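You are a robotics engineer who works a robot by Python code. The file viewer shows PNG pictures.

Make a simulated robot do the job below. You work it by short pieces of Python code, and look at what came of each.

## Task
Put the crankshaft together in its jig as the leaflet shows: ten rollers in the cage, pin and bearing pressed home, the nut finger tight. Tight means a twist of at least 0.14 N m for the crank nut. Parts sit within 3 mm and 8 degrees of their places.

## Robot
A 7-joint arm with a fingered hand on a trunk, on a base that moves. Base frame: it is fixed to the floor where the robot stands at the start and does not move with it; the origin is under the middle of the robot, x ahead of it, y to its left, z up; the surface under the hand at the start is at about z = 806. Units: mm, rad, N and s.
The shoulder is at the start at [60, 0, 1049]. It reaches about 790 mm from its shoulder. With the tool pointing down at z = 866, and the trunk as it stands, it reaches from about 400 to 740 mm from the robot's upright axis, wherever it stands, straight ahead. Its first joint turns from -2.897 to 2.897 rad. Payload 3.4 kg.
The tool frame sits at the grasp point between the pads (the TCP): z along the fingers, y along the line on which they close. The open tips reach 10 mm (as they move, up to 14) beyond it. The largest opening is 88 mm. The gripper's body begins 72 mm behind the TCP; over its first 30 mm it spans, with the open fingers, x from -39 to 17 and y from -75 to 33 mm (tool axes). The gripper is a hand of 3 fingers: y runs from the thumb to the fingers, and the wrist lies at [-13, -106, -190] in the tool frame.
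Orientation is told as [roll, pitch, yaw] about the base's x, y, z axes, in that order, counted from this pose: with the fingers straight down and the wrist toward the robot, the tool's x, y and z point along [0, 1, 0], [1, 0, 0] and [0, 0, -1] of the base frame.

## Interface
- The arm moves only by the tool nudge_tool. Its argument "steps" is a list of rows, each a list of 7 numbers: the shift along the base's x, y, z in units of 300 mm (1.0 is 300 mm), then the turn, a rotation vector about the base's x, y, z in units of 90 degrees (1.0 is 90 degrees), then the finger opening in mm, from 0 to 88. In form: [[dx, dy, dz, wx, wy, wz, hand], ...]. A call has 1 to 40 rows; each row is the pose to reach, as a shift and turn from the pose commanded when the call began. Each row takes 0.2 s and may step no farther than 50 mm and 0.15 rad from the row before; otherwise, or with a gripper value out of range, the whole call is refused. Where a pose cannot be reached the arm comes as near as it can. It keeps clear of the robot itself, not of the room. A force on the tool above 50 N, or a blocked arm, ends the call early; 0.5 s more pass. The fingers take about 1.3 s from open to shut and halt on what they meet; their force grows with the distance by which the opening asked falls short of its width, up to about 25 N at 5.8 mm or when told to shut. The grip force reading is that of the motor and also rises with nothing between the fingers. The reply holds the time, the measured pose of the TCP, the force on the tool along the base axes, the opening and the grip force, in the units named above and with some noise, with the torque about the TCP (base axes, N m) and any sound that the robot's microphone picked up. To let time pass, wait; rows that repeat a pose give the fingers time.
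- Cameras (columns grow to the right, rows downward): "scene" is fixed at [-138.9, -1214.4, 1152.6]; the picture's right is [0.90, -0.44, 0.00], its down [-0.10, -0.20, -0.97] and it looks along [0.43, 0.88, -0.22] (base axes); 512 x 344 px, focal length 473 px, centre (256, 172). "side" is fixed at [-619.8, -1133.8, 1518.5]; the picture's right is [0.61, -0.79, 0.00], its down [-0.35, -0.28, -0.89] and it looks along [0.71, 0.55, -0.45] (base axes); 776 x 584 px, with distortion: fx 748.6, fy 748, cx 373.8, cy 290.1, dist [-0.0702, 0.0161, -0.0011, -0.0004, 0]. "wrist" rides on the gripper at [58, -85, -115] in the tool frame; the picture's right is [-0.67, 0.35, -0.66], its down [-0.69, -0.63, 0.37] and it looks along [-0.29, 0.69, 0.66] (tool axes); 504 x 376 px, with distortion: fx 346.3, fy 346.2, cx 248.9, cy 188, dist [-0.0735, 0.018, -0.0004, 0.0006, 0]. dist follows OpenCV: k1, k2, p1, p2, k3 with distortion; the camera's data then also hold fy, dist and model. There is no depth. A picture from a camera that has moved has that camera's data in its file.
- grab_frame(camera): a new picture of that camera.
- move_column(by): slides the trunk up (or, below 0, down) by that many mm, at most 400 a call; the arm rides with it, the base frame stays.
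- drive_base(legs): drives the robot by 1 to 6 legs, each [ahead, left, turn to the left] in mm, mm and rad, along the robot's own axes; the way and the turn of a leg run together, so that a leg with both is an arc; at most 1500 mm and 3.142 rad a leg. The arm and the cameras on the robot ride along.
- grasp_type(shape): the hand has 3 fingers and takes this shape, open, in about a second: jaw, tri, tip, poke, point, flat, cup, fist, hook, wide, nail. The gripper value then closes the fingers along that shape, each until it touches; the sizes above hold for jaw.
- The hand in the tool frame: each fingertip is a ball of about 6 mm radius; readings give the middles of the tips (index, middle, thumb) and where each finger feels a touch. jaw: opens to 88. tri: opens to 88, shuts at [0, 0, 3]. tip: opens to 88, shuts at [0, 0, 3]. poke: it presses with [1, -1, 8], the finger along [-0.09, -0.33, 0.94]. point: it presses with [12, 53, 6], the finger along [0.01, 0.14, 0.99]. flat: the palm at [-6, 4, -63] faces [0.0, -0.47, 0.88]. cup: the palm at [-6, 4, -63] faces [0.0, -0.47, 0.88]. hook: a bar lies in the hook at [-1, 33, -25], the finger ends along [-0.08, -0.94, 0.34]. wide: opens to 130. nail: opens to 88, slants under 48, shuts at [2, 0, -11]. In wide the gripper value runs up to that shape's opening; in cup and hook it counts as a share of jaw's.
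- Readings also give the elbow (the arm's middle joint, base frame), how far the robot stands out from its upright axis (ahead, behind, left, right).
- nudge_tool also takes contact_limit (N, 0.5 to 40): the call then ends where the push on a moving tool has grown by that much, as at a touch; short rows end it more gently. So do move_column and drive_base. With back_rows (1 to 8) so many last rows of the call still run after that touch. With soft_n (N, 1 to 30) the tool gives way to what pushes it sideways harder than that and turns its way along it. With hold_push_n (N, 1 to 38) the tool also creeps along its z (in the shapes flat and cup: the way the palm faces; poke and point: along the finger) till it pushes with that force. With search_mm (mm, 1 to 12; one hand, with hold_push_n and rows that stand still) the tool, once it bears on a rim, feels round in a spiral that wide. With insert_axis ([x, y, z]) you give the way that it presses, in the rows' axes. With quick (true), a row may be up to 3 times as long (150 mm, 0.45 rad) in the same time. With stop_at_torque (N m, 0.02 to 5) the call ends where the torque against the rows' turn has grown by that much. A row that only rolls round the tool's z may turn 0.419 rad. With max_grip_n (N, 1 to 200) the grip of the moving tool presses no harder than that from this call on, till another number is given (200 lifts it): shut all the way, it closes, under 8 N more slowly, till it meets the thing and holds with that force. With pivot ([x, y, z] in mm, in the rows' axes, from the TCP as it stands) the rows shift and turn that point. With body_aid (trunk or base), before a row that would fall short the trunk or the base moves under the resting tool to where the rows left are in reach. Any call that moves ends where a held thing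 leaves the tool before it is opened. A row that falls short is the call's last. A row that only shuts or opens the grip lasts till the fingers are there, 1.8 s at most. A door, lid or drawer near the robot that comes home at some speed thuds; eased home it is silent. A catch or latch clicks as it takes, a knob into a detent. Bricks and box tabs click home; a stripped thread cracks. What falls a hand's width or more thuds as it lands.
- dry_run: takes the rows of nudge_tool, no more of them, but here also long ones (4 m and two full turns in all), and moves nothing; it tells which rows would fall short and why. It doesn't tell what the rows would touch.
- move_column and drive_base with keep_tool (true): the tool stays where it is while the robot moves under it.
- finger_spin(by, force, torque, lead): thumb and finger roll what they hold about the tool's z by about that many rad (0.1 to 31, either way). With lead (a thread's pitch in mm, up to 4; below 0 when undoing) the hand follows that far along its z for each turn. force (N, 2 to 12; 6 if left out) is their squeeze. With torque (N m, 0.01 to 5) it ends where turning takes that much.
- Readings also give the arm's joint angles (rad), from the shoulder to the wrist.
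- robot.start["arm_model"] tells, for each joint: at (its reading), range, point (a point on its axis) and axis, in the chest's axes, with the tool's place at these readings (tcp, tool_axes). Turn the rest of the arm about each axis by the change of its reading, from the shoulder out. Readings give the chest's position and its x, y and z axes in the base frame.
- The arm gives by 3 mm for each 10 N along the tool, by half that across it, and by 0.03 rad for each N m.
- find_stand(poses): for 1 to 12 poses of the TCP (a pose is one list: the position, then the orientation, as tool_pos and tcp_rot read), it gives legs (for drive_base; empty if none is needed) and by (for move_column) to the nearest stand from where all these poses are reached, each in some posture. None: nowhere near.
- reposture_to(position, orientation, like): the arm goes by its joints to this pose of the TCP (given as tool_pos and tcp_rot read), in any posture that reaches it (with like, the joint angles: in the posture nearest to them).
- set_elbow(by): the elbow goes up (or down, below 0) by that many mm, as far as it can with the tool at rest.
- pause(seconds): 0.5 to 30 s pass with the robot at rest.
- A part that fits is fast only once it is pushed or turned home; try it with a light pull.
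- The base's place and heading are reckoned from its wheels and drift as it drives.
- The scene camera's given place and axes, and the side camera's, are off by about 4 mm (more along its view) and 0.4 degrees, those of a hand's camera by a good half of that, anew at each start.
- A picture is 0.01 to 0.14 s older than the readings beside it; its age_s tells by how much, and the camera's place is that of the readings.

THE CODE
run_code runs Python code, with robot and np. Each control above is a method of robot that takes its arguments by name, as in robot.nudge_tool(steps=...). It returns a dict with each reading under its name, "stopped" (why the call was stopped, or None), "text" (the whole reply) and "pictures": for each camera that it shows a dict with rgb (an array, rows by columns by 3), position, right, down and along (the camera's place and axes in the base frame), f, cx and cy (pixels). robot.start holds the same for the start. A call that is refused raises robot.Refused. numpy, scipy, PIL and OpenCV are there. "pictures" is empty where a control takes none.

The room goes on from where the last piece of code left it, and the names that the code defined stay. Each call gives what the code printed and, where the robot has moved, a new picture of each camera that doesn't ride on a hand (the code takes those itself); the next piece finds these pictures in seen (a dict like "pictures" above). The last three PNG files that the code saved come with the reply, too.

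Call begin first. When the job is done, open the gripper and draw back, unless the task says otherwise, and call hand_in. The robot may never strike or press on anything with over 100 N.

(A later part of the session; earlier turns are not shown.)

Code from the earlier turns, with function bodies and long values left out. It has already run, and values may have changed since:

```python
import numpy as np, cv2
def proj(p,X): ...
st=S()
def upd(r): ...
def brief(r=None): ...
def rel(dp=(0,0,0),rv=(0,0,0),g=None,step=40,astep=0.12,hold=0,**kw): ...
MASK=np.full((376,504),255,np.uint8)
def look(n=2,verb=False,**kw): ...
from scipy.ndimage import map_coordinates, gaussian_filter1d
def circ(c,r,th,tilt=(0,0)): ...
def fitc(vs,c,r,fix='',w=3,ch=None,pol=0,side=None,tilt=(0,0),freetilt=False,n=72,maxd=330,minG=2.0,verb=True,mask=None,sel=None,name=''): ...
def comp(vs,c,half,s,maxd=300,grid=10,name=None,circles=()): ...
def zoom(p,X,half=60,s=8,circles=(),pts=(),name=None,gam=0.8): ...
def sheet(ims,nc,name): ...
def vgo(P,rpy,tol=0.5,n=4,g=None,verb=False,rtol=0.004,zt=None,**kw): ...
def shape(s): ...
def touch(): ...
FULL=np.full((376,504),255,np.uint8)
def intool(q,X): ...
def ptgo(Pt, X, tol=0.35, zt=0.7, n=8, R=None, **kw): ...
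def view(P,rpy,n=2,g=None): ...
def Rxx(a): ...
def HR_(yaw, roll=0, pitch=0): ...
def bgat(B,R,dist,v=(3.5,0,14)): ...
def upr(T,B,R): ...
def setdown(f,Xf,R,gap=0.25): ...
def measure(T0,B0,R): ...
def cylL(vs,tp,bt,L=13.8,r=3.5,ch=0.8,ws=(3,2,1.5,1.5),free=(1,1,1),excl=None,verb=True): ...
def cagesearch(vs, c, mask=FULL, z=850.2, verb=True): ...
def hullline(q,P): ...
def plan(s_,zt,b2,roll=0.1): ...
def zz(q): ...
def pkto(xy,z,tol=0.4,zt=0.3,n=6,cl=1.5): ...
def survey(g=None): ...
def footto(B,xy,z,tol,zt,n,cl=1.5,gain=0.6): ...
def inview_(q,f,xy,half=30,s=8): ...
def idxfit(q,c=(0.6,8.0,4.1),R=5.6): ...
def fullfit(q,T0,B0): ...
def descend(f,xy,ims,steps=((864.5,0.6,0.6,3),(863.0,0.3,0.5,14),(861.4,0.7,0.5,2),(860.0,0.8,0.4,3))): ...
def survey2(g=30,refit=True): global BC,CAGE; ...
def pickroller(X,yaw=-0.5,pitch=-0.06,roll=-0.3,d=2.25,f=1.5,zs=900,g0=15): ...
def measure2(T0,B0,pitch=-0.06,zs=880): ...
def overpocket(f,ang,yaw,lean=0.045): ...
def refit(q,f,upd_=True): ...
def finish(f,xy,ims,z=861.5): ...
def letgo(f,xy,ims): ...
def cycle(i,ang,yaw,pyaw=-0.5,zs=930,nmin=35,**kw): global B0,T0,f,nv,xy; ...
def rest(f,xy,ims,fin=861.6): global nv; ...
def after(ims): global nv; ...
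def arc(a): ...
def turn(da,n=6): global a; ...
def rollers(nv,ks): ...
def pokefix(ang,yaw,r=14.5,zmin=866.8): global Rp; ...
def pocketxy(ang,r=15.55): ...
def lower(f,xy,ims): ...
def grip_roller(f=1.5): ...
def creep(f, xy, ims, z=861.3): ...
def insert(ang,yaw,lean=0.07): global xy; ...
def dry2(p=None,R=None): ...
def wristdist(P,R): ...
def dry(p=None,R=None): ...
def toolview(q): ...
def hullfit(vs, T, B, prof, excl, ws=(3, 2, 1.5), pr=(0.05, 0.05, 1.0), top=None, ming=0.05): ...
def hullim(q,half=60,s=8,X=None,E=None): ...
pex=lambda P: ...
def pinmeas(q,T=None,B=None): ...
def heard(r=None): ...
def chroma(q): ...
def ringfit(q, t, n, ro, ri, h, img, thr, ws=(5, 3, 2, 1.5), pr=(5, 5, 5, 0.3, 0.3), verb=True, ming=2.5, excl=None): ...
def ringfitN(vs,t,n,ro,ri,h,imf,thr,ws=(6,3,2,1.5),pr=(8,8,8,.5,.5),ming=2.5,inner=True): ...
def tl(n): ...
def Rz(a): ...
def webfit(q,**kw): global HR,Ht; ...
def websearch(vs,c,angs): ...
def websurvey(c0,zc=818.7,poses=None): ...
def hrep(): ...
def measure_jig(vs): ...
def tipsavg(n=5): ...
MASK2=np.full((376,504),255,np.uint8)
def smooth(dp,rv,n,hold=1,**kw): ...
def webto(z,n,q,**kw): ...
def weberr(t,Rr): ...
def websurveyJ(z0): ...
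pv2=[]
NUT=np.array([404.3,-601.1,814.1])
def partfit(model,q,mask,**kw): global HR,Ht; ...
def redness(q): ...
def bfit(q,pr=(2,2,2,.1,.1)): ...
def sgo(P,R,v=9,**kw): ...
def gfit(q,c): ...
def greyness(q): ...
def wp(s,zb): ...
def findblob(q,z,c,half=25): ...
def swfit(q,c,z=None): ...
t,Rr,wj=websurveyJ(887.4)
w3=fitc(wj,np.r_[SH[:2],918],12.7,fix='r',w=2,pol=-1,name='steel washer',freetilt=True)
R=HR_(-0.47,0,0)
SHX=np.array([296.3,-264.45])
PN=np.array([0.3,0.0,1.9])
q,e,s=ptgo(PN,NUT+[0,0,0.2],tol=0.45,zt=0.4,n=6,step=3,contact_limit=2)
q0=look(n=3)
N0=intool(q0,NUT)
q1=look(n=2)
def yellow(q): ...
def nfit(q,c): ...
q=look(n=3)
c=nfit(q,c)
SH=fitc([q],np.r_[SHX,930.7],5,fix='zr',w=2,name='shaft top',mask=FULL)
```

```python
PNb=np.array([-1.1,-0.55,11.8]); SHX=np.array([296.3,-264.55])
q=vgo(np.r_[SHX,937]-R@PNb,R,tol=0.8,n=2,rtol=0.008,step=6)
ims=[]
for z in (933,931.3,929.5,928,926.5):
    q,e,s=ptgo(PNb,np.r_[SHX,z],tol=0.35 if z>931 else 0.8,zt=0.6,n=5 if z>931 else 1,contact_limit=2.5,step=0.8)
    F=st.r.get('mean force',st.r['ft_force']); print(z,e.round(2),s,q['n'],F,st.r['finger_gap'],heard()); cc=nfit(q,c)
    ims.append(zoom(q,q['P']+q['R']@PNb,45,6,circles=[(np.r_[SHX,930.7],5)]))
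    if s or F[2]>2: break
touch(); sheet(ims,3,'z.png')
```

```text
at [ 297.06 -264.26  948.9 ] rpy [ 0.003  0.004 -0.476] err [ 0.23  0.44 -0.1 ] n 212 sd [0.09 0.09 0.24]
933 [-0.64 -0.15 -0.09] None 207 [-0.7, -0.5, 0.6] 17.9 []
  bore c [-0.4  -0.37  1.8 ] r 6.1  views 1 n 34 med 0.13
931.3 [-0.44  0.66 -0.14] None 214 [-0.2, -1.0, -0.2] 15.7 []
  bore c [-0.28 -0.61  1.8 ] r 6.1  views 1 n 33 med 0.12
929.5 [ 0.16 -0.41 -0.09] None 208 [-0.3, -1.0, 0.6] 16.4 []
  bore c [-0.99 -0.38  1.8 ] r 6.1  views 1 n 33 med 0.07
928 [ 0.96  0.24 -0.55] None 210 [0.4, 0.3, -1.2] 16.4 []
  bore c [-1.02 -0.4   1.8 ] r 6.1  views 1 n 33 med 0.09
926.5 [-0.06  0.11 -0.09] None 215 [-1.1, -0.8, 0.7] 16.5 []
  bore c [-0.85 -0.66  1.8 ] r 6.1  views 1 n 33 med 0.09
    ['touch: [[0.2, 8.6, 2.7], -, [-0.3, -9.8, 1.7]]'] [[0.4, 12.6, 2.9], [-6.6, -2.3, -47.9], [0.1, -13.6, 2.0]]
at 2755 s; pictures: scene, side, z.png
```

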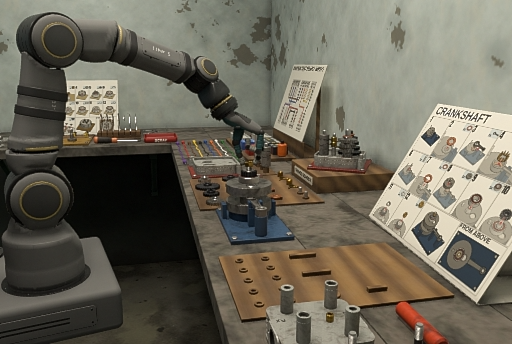

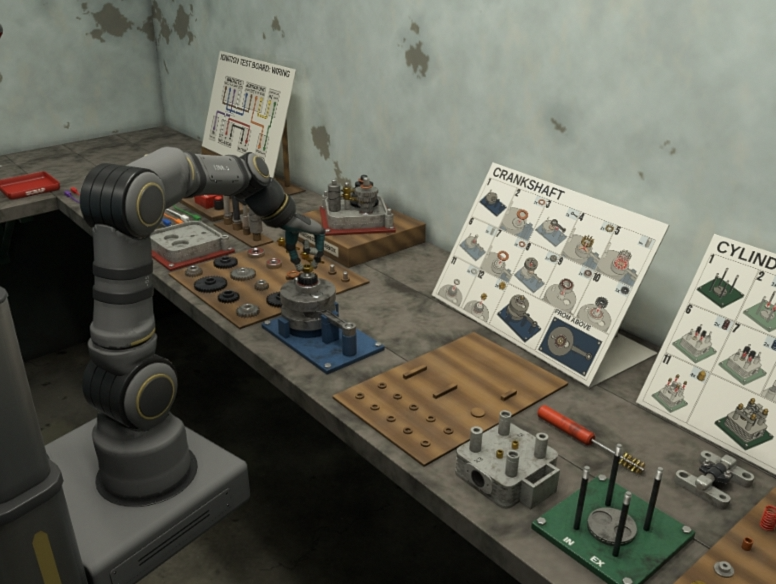

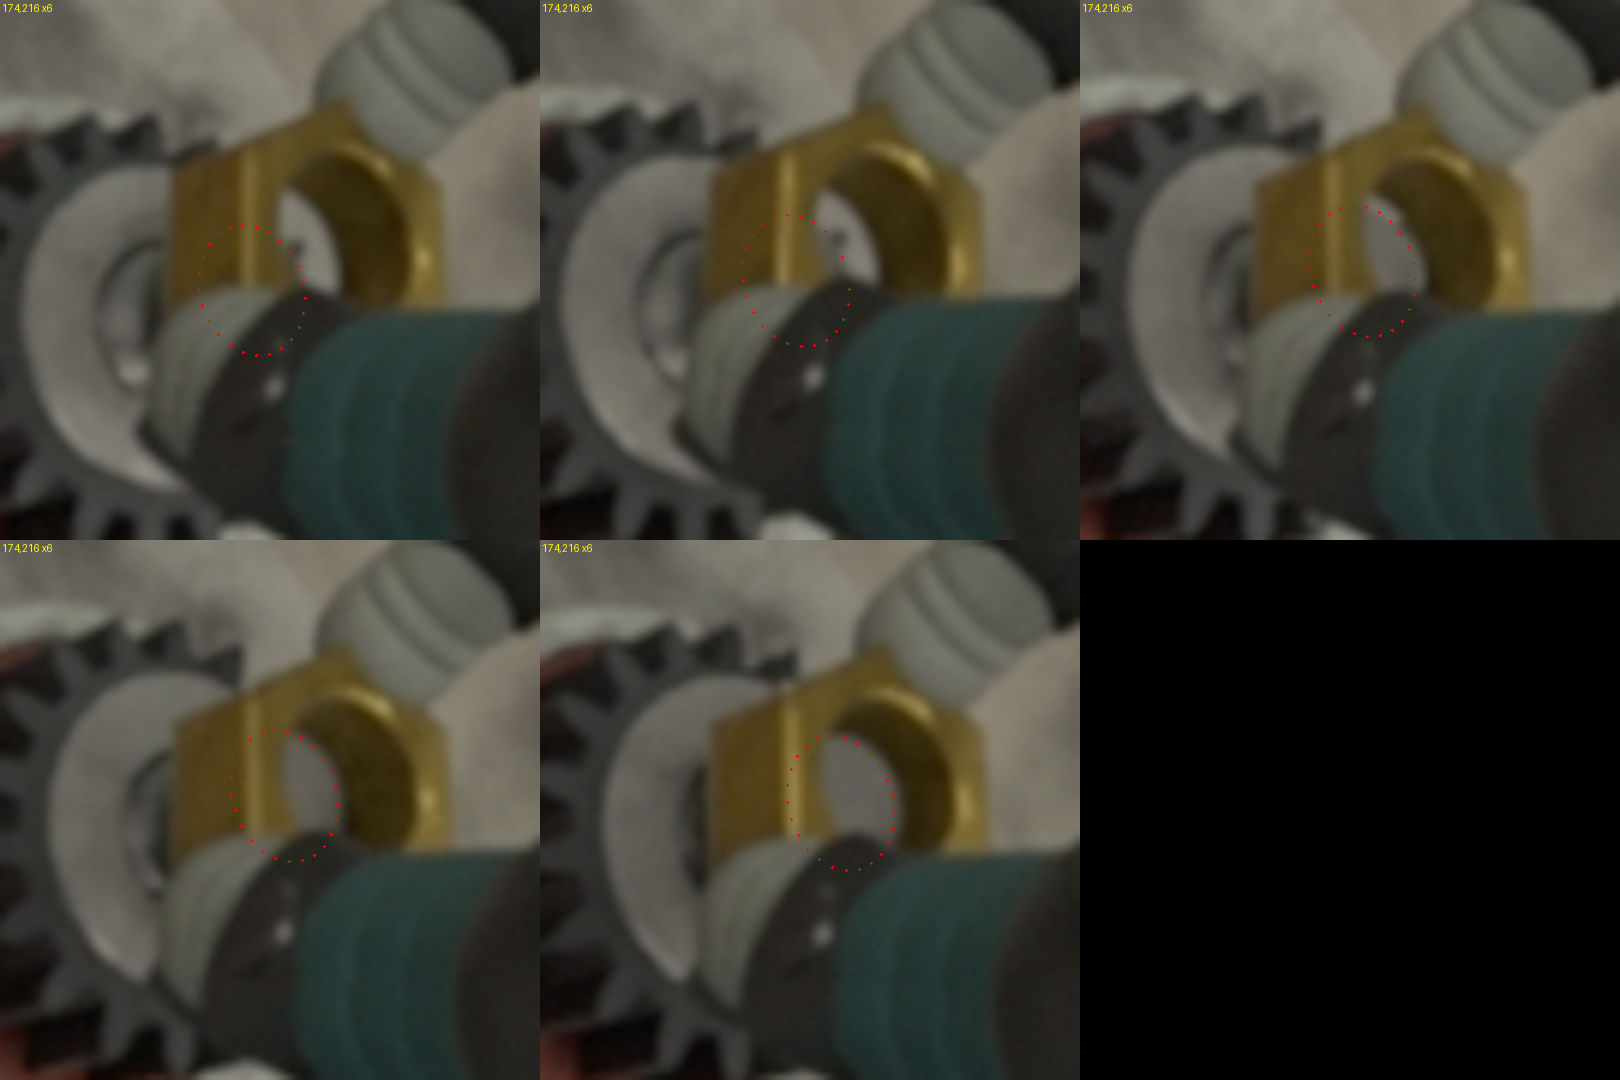

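```python
ims=[]
for z in (925,923.5,922,920.5,919):
    q,e,s=ptgo(PNb,np.r_[SHX,z],tol=0.8,zt=0.6,n=1,contact_limit=2.5,step=0.7)
    F=st.r.get('mean force',st.r['ft_force']); print(z,e.round(2),s,q['n'],F,st.r['finger_gap'],heard()); cc=nfit(q,c)
    ims.append(zoom(q,q['P']+q['R']@PNb,45,6,circles=[(np.r_[SHX,930.7],5)]))
    if s or F[2]>2: break
r=upd(robot.pause(seconds=0.6)); brief(); touch(); sheet(ims,3,'z.png')
```

```text
925 [ 0.04  0.5  -1.04] None 220 [0.2, -0.9, 0.0] 17.7 []
  bore c [-0.41 -0.63  1.8 ] r 6.1  views 1 n 33 med 0.1
923.5 [-0.65  0.08 -1.  ] stopped in row 5: the force on the tool changed by as much as was asked; the commanded pose now lies on the row's line, as far along as the tool got 213 [-1.2, -0.3, 1.9] 16.9 []
  bore c [-1.45 -0.87  1.8 ] r 6.1  views 1 n 31 med 0.11
t 2758.8 pos [296.8, -264.0, 936.4] rot [0.002, 0.002, -0.476] F [-1.31, -0.12, 1.25] T [-0.01, 0.01, -0.03] gap 17.3 gf 4.8 stop: None
    touch: [[0.3, 9.5, 3.9], -, [0.0, -10.0, 1.5]]
    ['touch: [[0.3, 9.5, 3.9], -, [0.0, -10.0, 1.5]]'] [[0.4, 12.6, 2.9], [-6.6, -2.3, -47.9], [0.0, -14.6, 2.3]]
at 2759 s; pictures: scene, side, z.png
```

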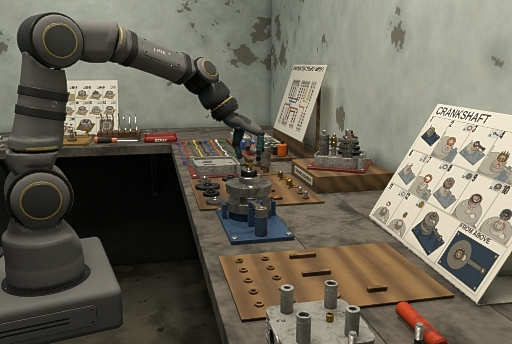

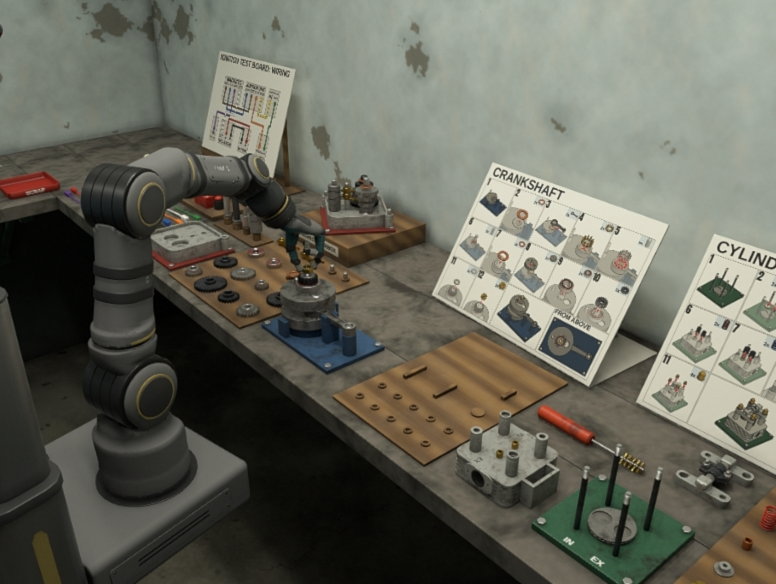

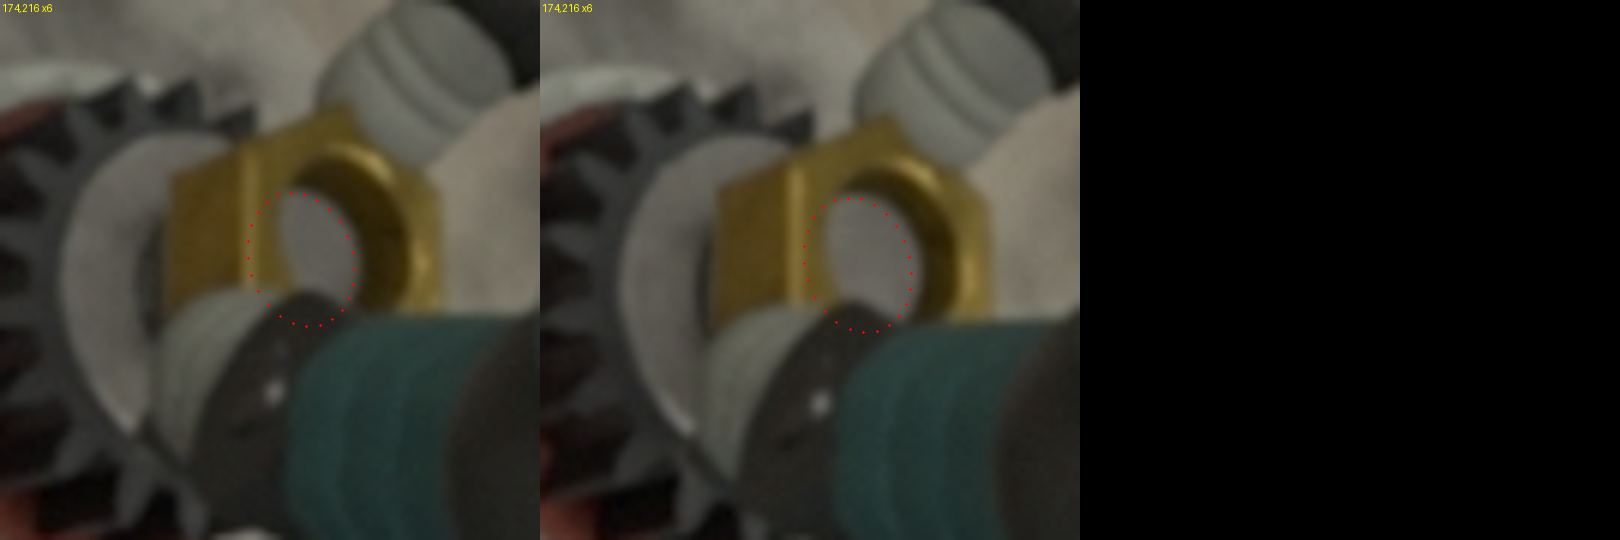

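```python
for i in range(3):
    r=rel((-0.2,0,-1.0),step=0.5,hold=3); q=look(n=1); F=r.get('mean force',r['ft_force']); print((q['P']+q['R']@PNb).round(2),F,r['finger_gap'],heard()); cc=nfit(q,c)
    if F[2]>3: break
touch(); zoom(q,q['P']+q['R']@PNb,45,8,circles=[(np.r_[SHX,930.7],5)],name='z.png')
```

```text
[ 297.16 -264.28  923.57] [-1.44, -0.19, 1.45] 17.4 []
  bore c [-2.   -0.28  1.8 ] r 6.1  views 1 n 32 med 0.13
[ 297.14 -264.28  923.36] [-1.53, -0.28, 2.05] 17.4 []
  bore c [-2.08 -0.17  1.8 ] r 6.1  views 1 n 32 med 0.14
[ 296.8  -264.07  922.2 ] [-0.89, -0.62, 3.67] 17.0 []
  bore c [-0.36  0.22  1.8 ] r 6.1  views 1 n 28 med 0.43
    ['touch: [[0.0, 8.3, 3.0], -, [0.2, -10.6, 2.4]]'] [[0.4, 12.6, 2.9], [-6.6, -2.3, -47.9], [0.0, -14.6, 2.3]]
at 2766 s; pictures: scene, side, z.png
```

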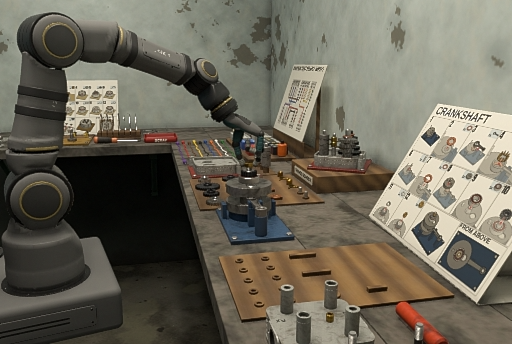

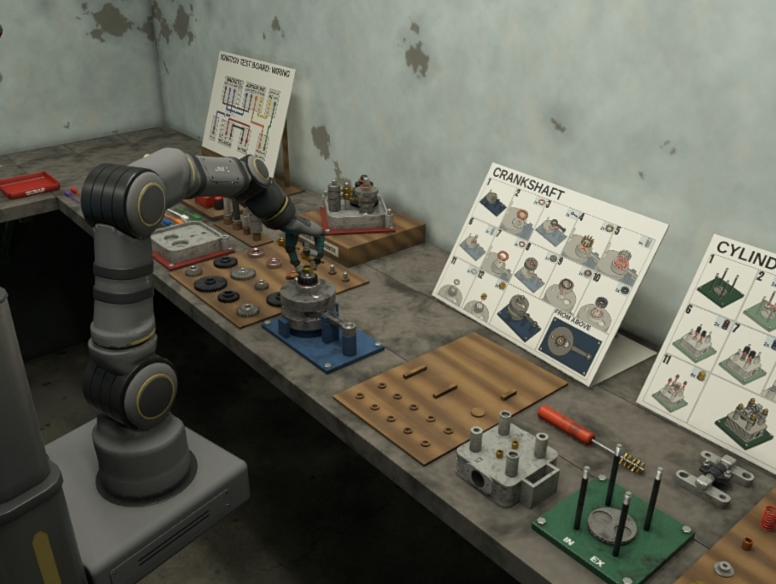

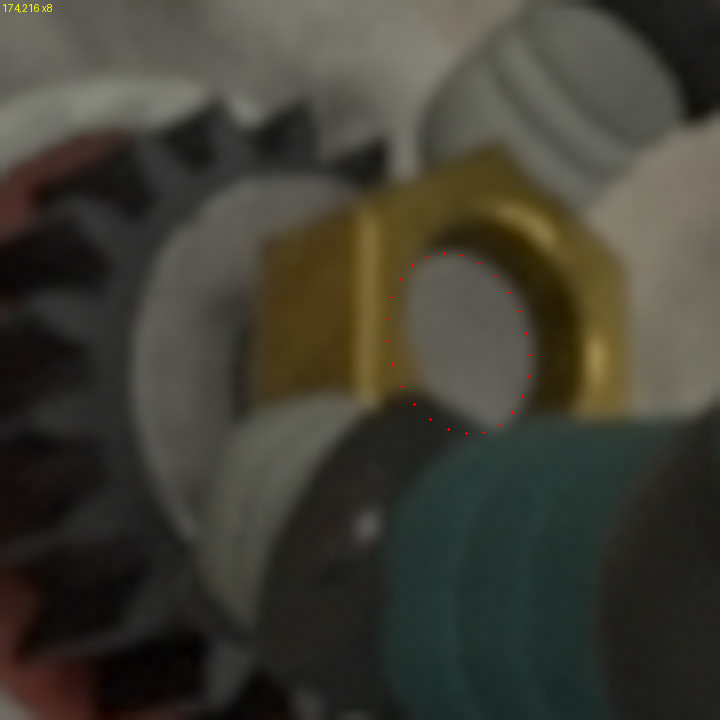

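```python
def nutfit(q,z0,a0=None,verb=True):
    # top hexagon of the nut on the shaft's axis: height and angle by edge score
    g=cv2.GaussianBlur(yellow(q).astype(np.float32),(0,0),0.8); lum=cv2.GaussianBlur(q['rgb'].mean(2).astype(np.float32),(0,0),0.7); best=[]
    cam=np.array(q['position'])
    for z in np.arange(z0-5,z0+5,0.2):
        for a in np.arange(0,60,2):
            ang=np.radians(a+60*np.arange(6)); P=np.array([np.c_[SHX[0]+10.9*np.cos(ang),SHX[1]+10.9*np.sin(ang),np.full(6,zz)] for zz in (z,z-10)]).reshape(-1,3)
            h=cv2.convexHull(proj(q,P).astype(np.float32))[:,0]; cen=h.mean(0); sc=0
            for p0,p1 in zip(h,np.roll(h,-1,0)):
                d=p1-p0; l=np.linalg.norm(d); n=np.array([d[1],-d[0]])/l; n*=np.sign(n@(p0-cen)); k=max(1,int(l/1.5)); Q=p0+d*((np.arange(k)+.5)/k)[:,None]
                v=map_coordinates(g,(Q-1.2*n).T[::-1],order=1)-map_coordinates(g,(Q+1.2*n).T[::-1],order=1); sc+=np.clip(v,0,None).sum()*l/k
            best.append((sc,z,a))
    sc,z,a=max(best)
    if verb: print('nut top z %.1f angle %d score %.0f'%(z,a,sc))
    return z,a
nutfit(q,934.6)
r=upd(robot.finger_spin(by=3.14,force=6,lead=1.75,torque=0.1)); print(r['text']); st.grip=r['finger_gap']
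q=look(n=2); print(q['P']); nutfit(q,934); zoom(q,np.r_[SHX,929],45,8,circles=[(np.r_[SHX,930.7],5)],name='z.png')
```

```text
nut top z 933.8 angle 2 score 5804
clock: 2778.6
tool_pos: [296.4, -262.5, 932.4]
tcp_rot: [0.002, 0.002, -0.476]
ft_force: [0.2, 0.1, -0.1]
ft_torque: [-0.01, 0.02, -0.01]
finger_gap: 23.2
grip_force: 0.0
shape: tip
fingertips: [[6.0, 15.6, 3.4], [-6.7, -2.5, -42.4], [-5.2, -18.1, 2.7]]
joint angles: [-0.059, 0.042, 0.236, 1.854, -0.599, 0.848, 1.084]
elbow: [-94.4, -314.4, 1188.7]
trunk travel left (down, up): [-403.0, 187.0]
robot x, y, heading: [-195.7, -326.2, 0.003]
stands out: [536.0, 245.0, 243.0, 243.0]
chest position: [-198.1, -326.8, 929.9]
chest axes: [[1.0, 0.0003, 0.0004], [-0.0003, 1.0, -0.0007], [-0.0004, 0.0007, 1.0]]
fingers rolled: 3.194
strokes: 6
[ 297.831 -263.027  932.285]
nut top z 933.2 angle 46 score 7750
at 2779 s; pictures: scene, side, z.png
```

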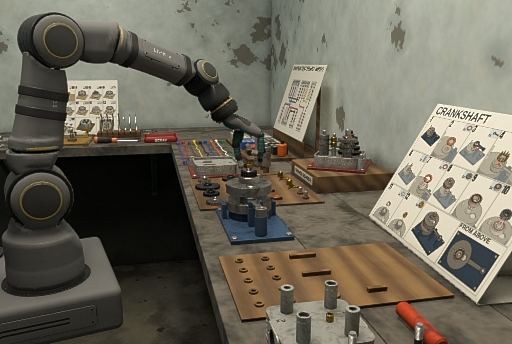

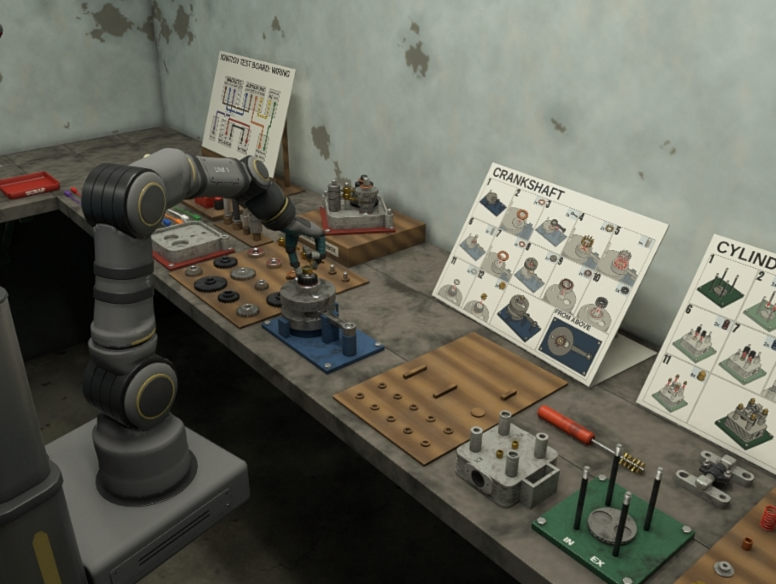

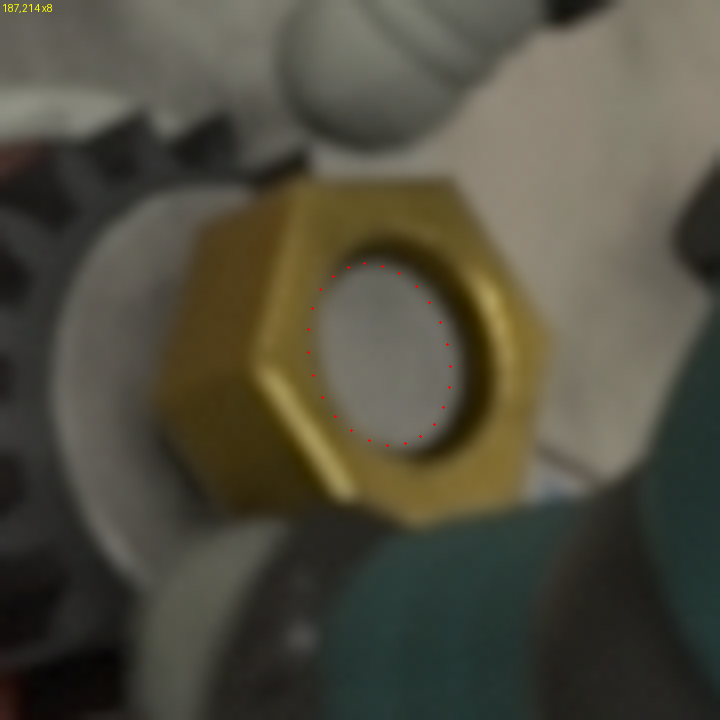

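```python
def centre(ztop,depth=3.5):
    st.grip=26; q,e,s=ptgo(np.array([0.1,0.2,4.1]),np.r_[SHX,ztop-depth],tol=0.5,zt=0.6,n=4,step=1,contact_limit=3); print('centre',e.round(2),s); return q
def spin(**kw):
    r=upd(robot.finger_spin(**kw)); st.grip=r['finger_gap']
    known=('clock','tool_pos','tcp_rot','ft_force','ft_torque','finger_gap','grip_force','shape','fingertips','joint angles','elbow','trunk travel','robot x','stands out','chest ')
    print(r['clock'],r['tool_pos'],r['tcp_rot'],r['ft_force'],r['ft_torque'],r['finger_gap'],[l for l in r['text'].split('\n') if not l.startswith(known)]); return r
rel(g=26,hold=2); q=centre(933.2); z1,a1=nutfit(q,933)
spin(by=6.28,force=6,lead=1.5,torque=0.1)
q=look(n=2); print(q['P']); z2,a2=nutfit(q,932); zoom(q,np.r_[SHX,929],45,8,circles=[(np.r_[SHX,930.7],5)],name='z.png')
```

```text
centre [ 0.08  0.39 -0.44] None
nut top z 933.0 angle 46 score 8399
2804.2 [296.6, -265.0, 933.6] [0.002, 0.002, -0.476] [0.5, -0.4, 0.2] [0.0, 0.0, 0.0] 17.4 ['mean force: [0.2, -0.24, 0.22]', 'fingers rolled: 6.301', 'strokes: 10']
[ 296.33  -265.251  932.785]
nut top z 930.6 angle 40 score 7993
at 2804 s; pictures: scene, side, z.png
```

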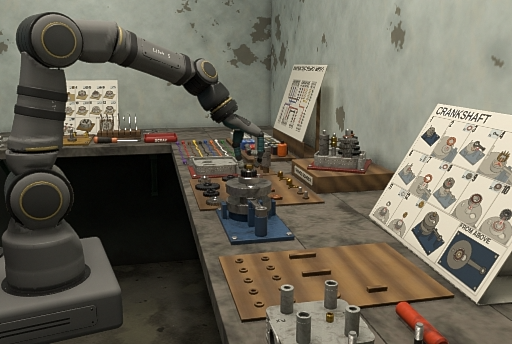

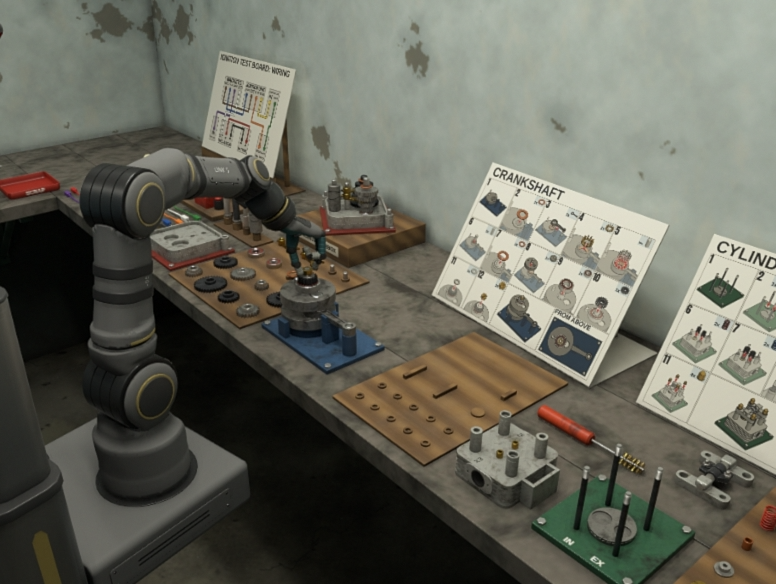

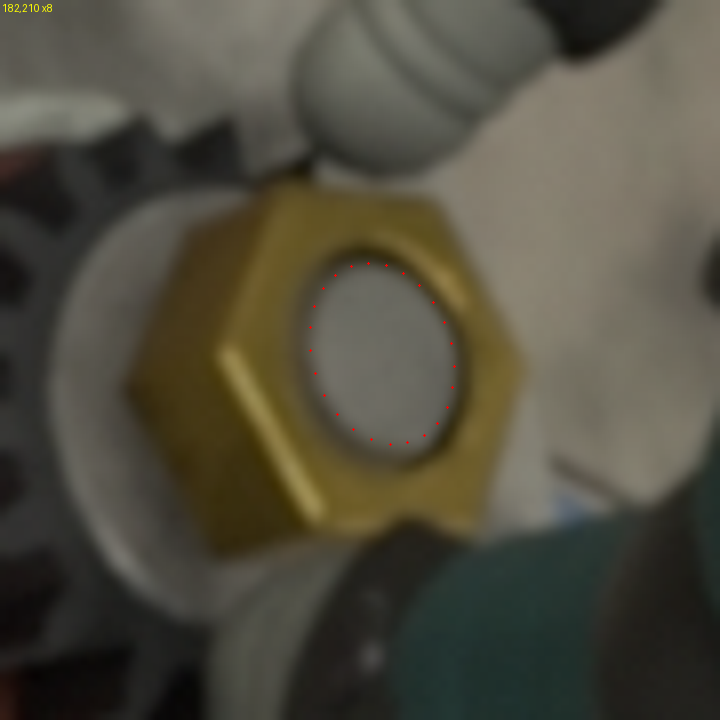

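```python
rel(g=26,hold=2); q=centre(930.6,2.9)
spin(by=9.5,force=7,lead=2.0,torque=0.08)
q=look(n=2); print(q['P']); z2,a2=nutfit(q,928); zoom(q,np.r_[SHX,926],45,8,circles=[(np.r_[SHX,930.7],5)],name='z.png'); touch()
```

```text
centre [ 0.03  0.28 -0.16] None
2838.3 [294.8, -263.8, 930.4] [0.002, 0.002, -0.476] [-0.3, 0.0, 0.2] [-0.01, 0.0, -0.03] 25.9 ['mean force: [-0.26, 0.12, -0.06]', 'fingers rolled: 9.529', 'strokes: 15']
[ 295.857 -264.458  929.584]
nut top z 927.8 angle 24 score 7313
    [] [[6.6, 19.0, 2.5], [-6.6, -1.2, -37.5], [-6.7, -18.3, 3.7]]
at 2838 s; pictures: scene, side, z.png
```

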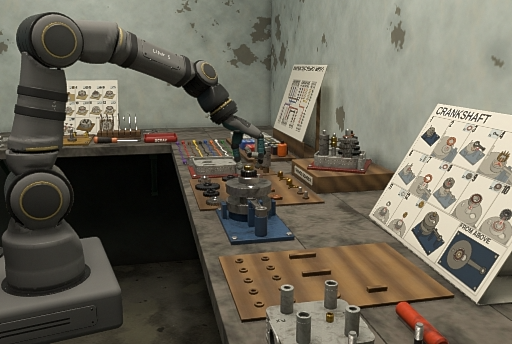

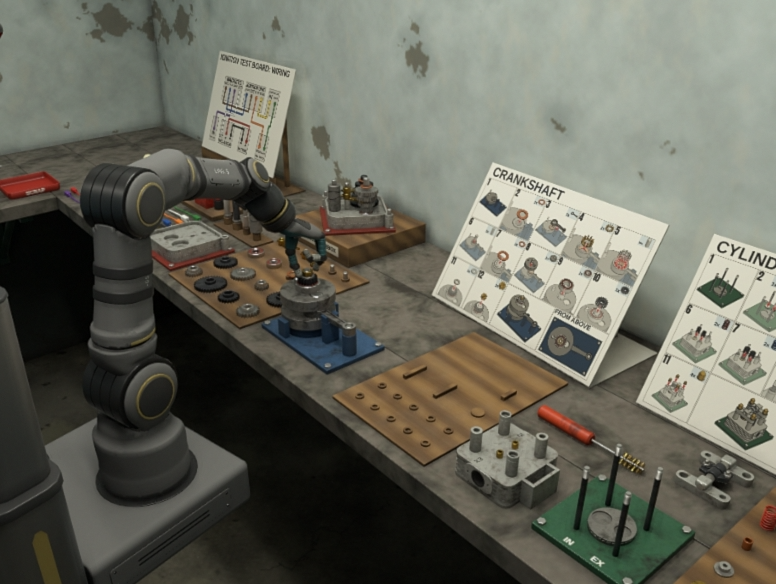

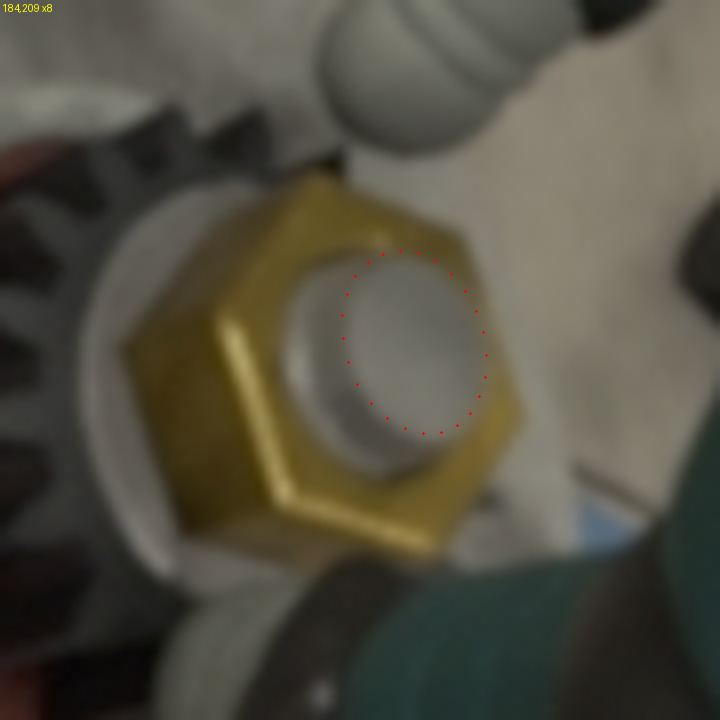

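```python
rel(g=27,hold=2); q=centre(927.7,2.6)
spin(by=3.0,force=9,lead=0.5,torque=0.1)
q=look(n=2); print(q['P']); z2,a2=nutfit(q,928); zoom(q,np.r_[SHX,926],45,8,circles=[(np.r_[SHX,930.7],5)],name='z.png'); touch()
```

```text
centre [ 0.23 -0.04 -0.32] None
2854.2 [295.7, -264.1, 929.6] [0.002, 0.002, -0.476] [-0.2, -0.1, -0.5] [-0.02, 0.01, 0.02] 25.6 ['mean force: [-0.65, 0.37, 0.01]', 'fingers rolled: 2.985', 'strokes: 6']
[ 295.83  -264.396  928.965]
nut top z 928.0 angle 24 score 6758
    [] [[4.4, 19.3, 3.6], [-6.8, -2.1, -41.8], [-4.8, -18.1, 1.8]]
at 2854 s; pictures: scene, side, z.png
```

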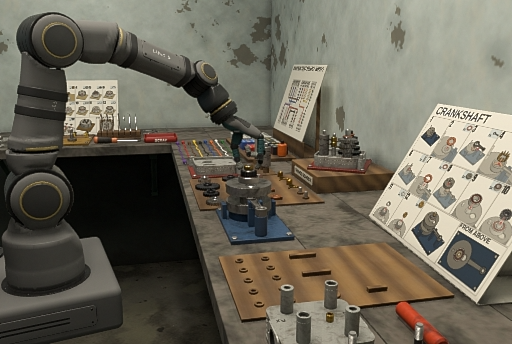

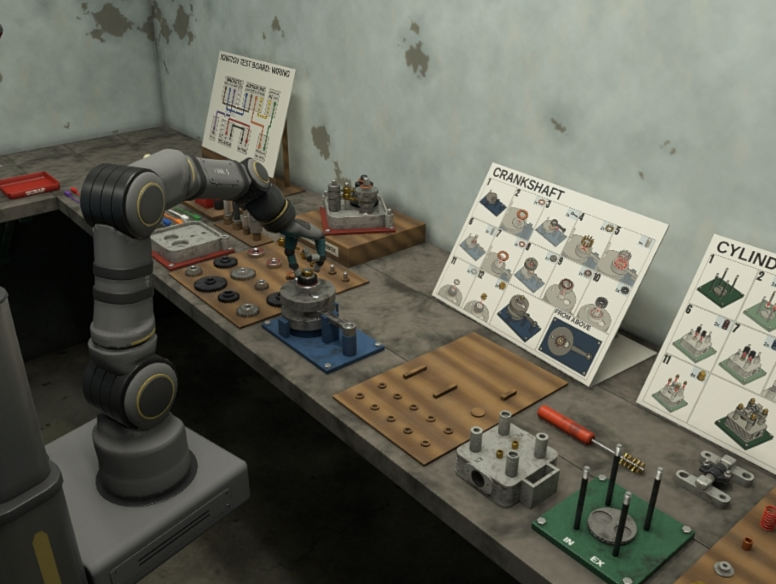

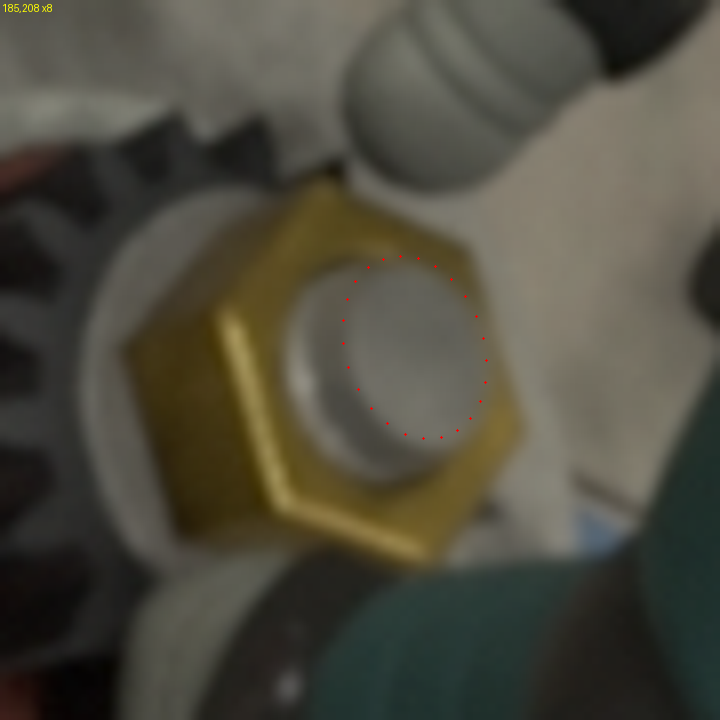

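```python
rel(g=27,hold=2); q=centre(927.8,2.7)
r=spin(by=3.0,force=12,lead=0.3,torque=0.2); print(r['text'])
q=look(n=2); print(q['P']); z2,a2=nutfit(q,928); zoom(q,np.r_[SHX,926],45,8,circles=[(np.r_[SHX,930.7],5)],name='z.png'); touch()
```

```text
centre [ 0.27 -0.05  0.23] None
2869.7 [295.4, -264.3, 929.4] [0.002, 0.002, -0.476] [0.0, -0.4, -0.1] [0.01, -0.01, 0.02] 23.4 ['mean force: [0.38, -0.15, 0.03]', 'fingers rolled: 2.967', 'strokes: 6']
clock: 2869.7
tool_pos: [295.4, -264.3, 929.4]
tcp_rot: [0.002, 0.002, -0.476]
ft_force: [0.0, -0.4, -0.1]
mean force: [0.38, -0.15, 0.03]
ft_torque: [0.01, -0.01, 0.02]
finger_gap: 23.4
grip_force: 0.1
shape: tip
fingertips: [[3.3, 17.8, 3.8], [-6.9, -1.5, -41.1], [-4.0, -18.9, 2.9]]
joint angles: [-0.059, 0.035, 0.234, 1.873, -0.602, 0.834, 1.089]
elbow: [-97.8, -317.7, 1187.3]
trunk travel left (down, up): [-403.0, 187.0]
robot x, y, heading: [-195.7, -326.2, 0.003]
stands out: [533.0, 245.0, 243.0, 243.0]
chest position: [-198.1, -326.8, 929.9]
chest axes: [[1.0, 0.0002, 0.0004], [-0.0002, 1.0, -0.0007], [-0.0004, 0.0007, 1.0]]
fingers rolled: 2.967
strokes: 6
[ 295.406 -264.577  928.828]
nut top z 928.2 angle 18 score 6086
    [] [[3.3, 17.8, 3.8], [-6.9, -1.5, -41.1], [-4.0, -18.9, 2.9]]
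at 2870 s; pictures: scene, side, z.png
```

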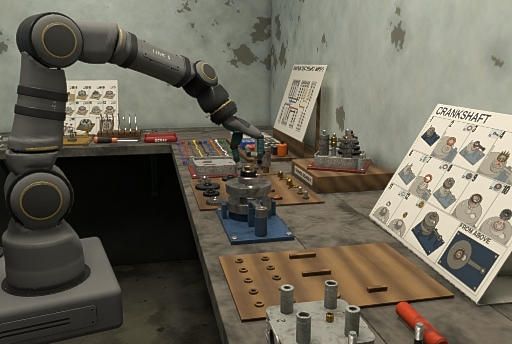

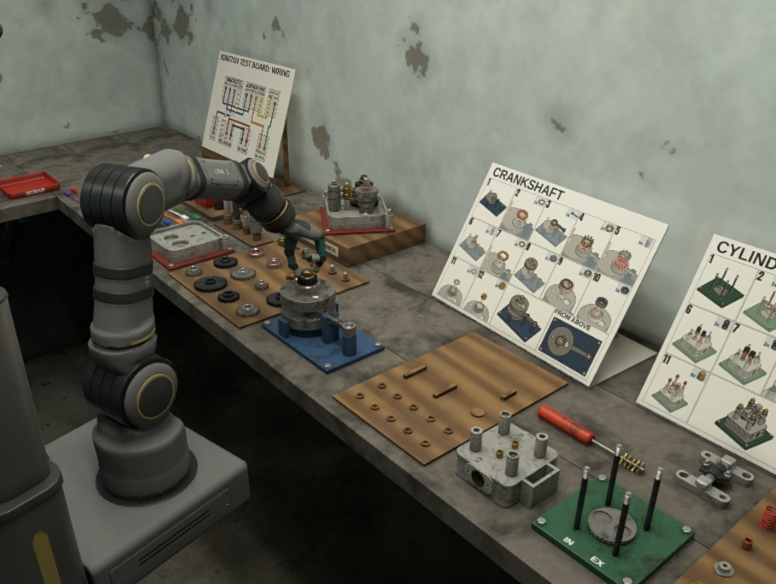

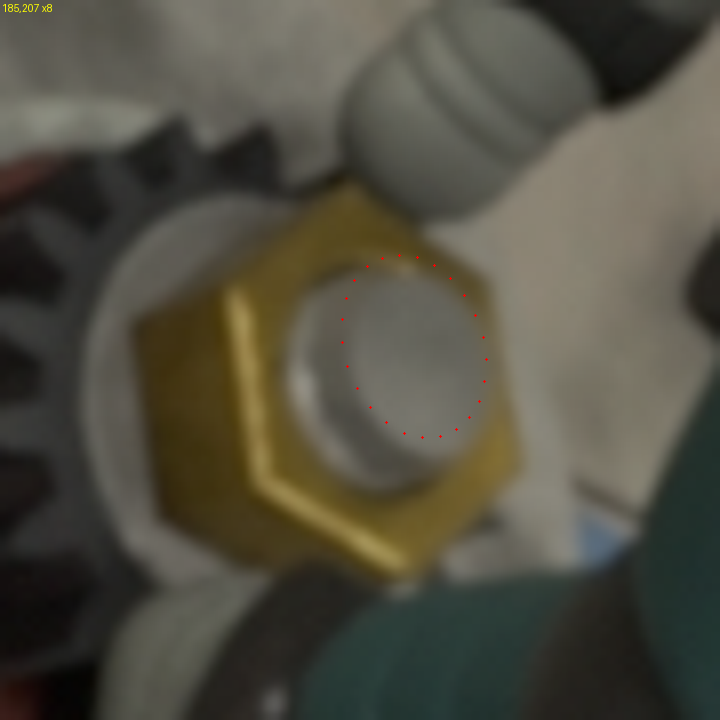

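```python
def tq(n=6):
    T=[];F=[]
    for i in range(n):
        r=upd(robot.grab_frame(camera='wrist')) if False else rel(); T.append(r['ft_torque']); F.append(r['ft_force'])
    return np.mean(T,0),np.mean(F,0),np.std(T,0)[2]/np.sqrt(n)
rel(g=27,hold=2); q=look(n=2); SH=fitc([q],np.r_[SHX,930.7],5,fix='zr',w=2,name='shaft top',mask=FULL,side='far'); 
SHX=np.array([295.9,-264.4]); q=centre(927.8,3.4); T0_,F0_,sd=tq(10); print('zero',T0_.round(3),F0_.round(2),sd.round(3)); touch()
rel(g=20,hold=1,max_grip_n=22); r=rel(g=12,hold=3); touch(); T,F,sd=tq(); print('grip',(T-T0_).round(3),(F-F0_).round(1),st.r['grip_force'],st.r['finger_gap'])
ims=[zoom(look(n=1),np.r_[SHX,926],45,5)]
for i in range(4):
    r=rel((0,0,0),(0,0,-0.08),astep=0.03,hold=1); T,F,sd=tq(); print(i,r['tcp_rot'][2],(T-T0_).round(3),(F-F0_).round(1),st.r['grip_force'],st.r['finger_gap'],st.r['fingertips'][0],st.r['fingertips'][2],r['stopped'],heard(r))
    ims.append(zoom(look(n=1),np.r_[SHX,926],45,5))
    if T[2]-T0_[2]>0.19 or r['stopped'] or st.r['finger_gap']<13.5: break
sheet(ims,3,'z.png')
```

```text
shaft top c [ 296.98 -265.95  930.7 ] r 5.0  views 1 n 28 med 0.32
centre [ 0.31  0.14 -0.25] None
zero [-0.009  0.    -0.006] [ 0.06 -0.08  0.07] 0.005
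    [] [[0.1, 19.6, 2.3], [-6.5, -2.8, -39.6], [-0.1, -20.2, 2.6]]
    ['touch: [[-0.2, 7.0, 5.7], -, [-4.8, -7.6, 1.3]]'] [[4.2, 8.3, 2.2], [-7.4, -2.4, -49.4], [-4.9, -11.9, 1.6]]
grip [ 0.049 -0.047  0.066] [ 8.  13.2  0.1] 10.8 14.7
0 -0.549 [ 0.019 -0.018  0.003] [7.6 7.1 1.9] 6.2 13.3 [1.4, 12.4, 3.1] [6.5, -10.2, 2.2] None []
at 2890 s; pictures: scene, side, z.png
```

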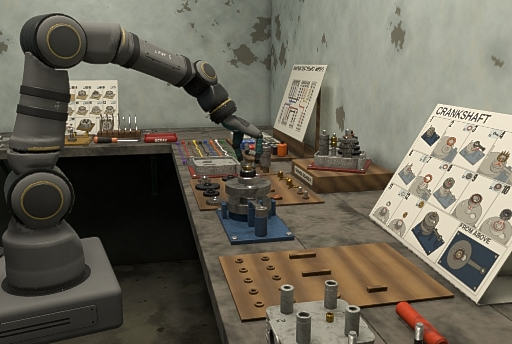

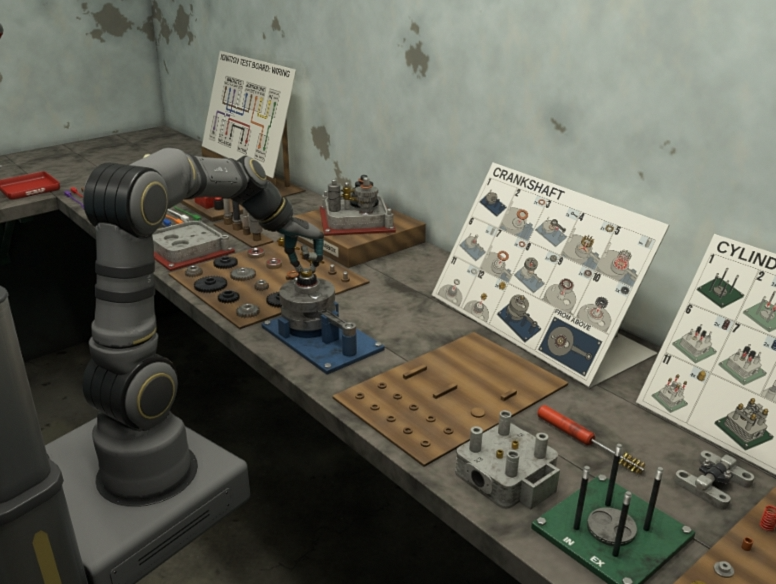

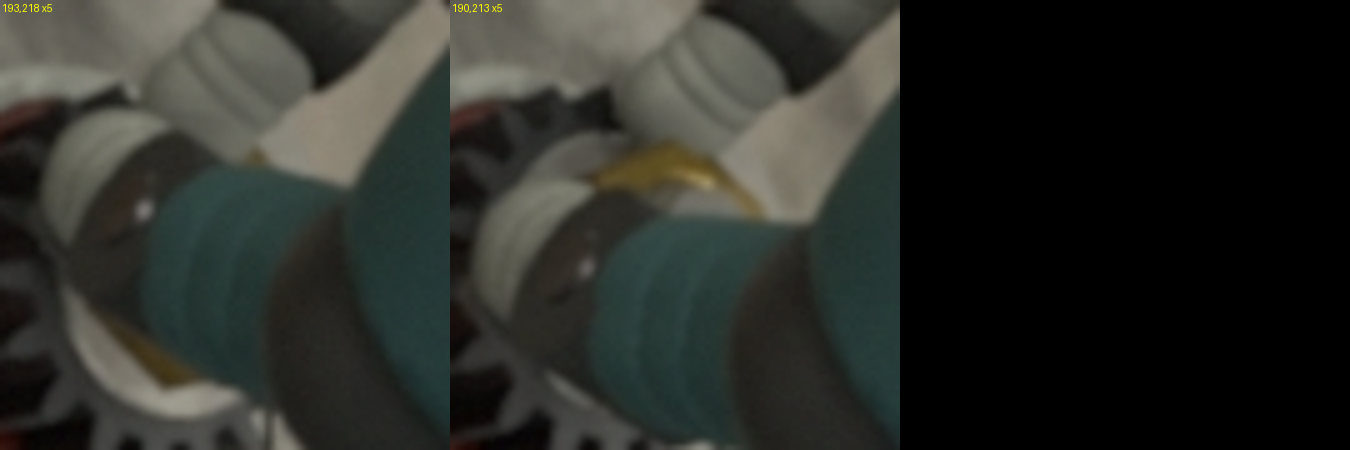

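```python
rel(g=30,hold=4); brief(); touch(); rel((0,0,30),step=6,hold=1)
def checkstack():
    global wj,SH,SHX
    t,Rr,wj=websurveyJ(887.4)
    for v in wj: v['mask']=MASK
    SH=fitc(wj,np.r_[SHX,930.7],5,w=3,name='shaft top',pol=0); SHX=SH[:2].copy()
    for v in wj: nutfit(v,928)
    sheet([zoom(q,np.r_[SHX,922],50,6,circles=[(SH[:3],5)]) for q in wj],3,'z.png')
checkstack()
```

```text
t 2892.4 pos [295.7, -260.4, 929.6] rot [0.008, -0.001, -0.553] F [1.24, 0.59, -0.45] T [-0.02, -0.01, -0.01] gap 30.3 gf 0.0 stop: None
    joints allow a turn about the tool's z of: [1.571, -2.967]
    [] [[0.1, 21.2, 3.5], [-8.7, -3.3, -40.5], [0.4, -21.7, 3.2]]
127 [0.11 0.16 0.25]
203 [0.15 0.1  0.3 ]
143 [0.14 0.16 0.27]
 T [ 294.83 -264.33  887.23] rot [-0.003  0.01  -1.82 ] n 573 med 0.24
shaft top c [ 294.48 -264.47  931.09] r 5.0  views 3 n 216 med 0.11
nut top z 928.6 angle 56 score 8530
nut top z 928.4 angle 58 score 9806
nut top z 928.4 angle 58 score 6654
at 2899 s; pictures: scene, side, z.png
```

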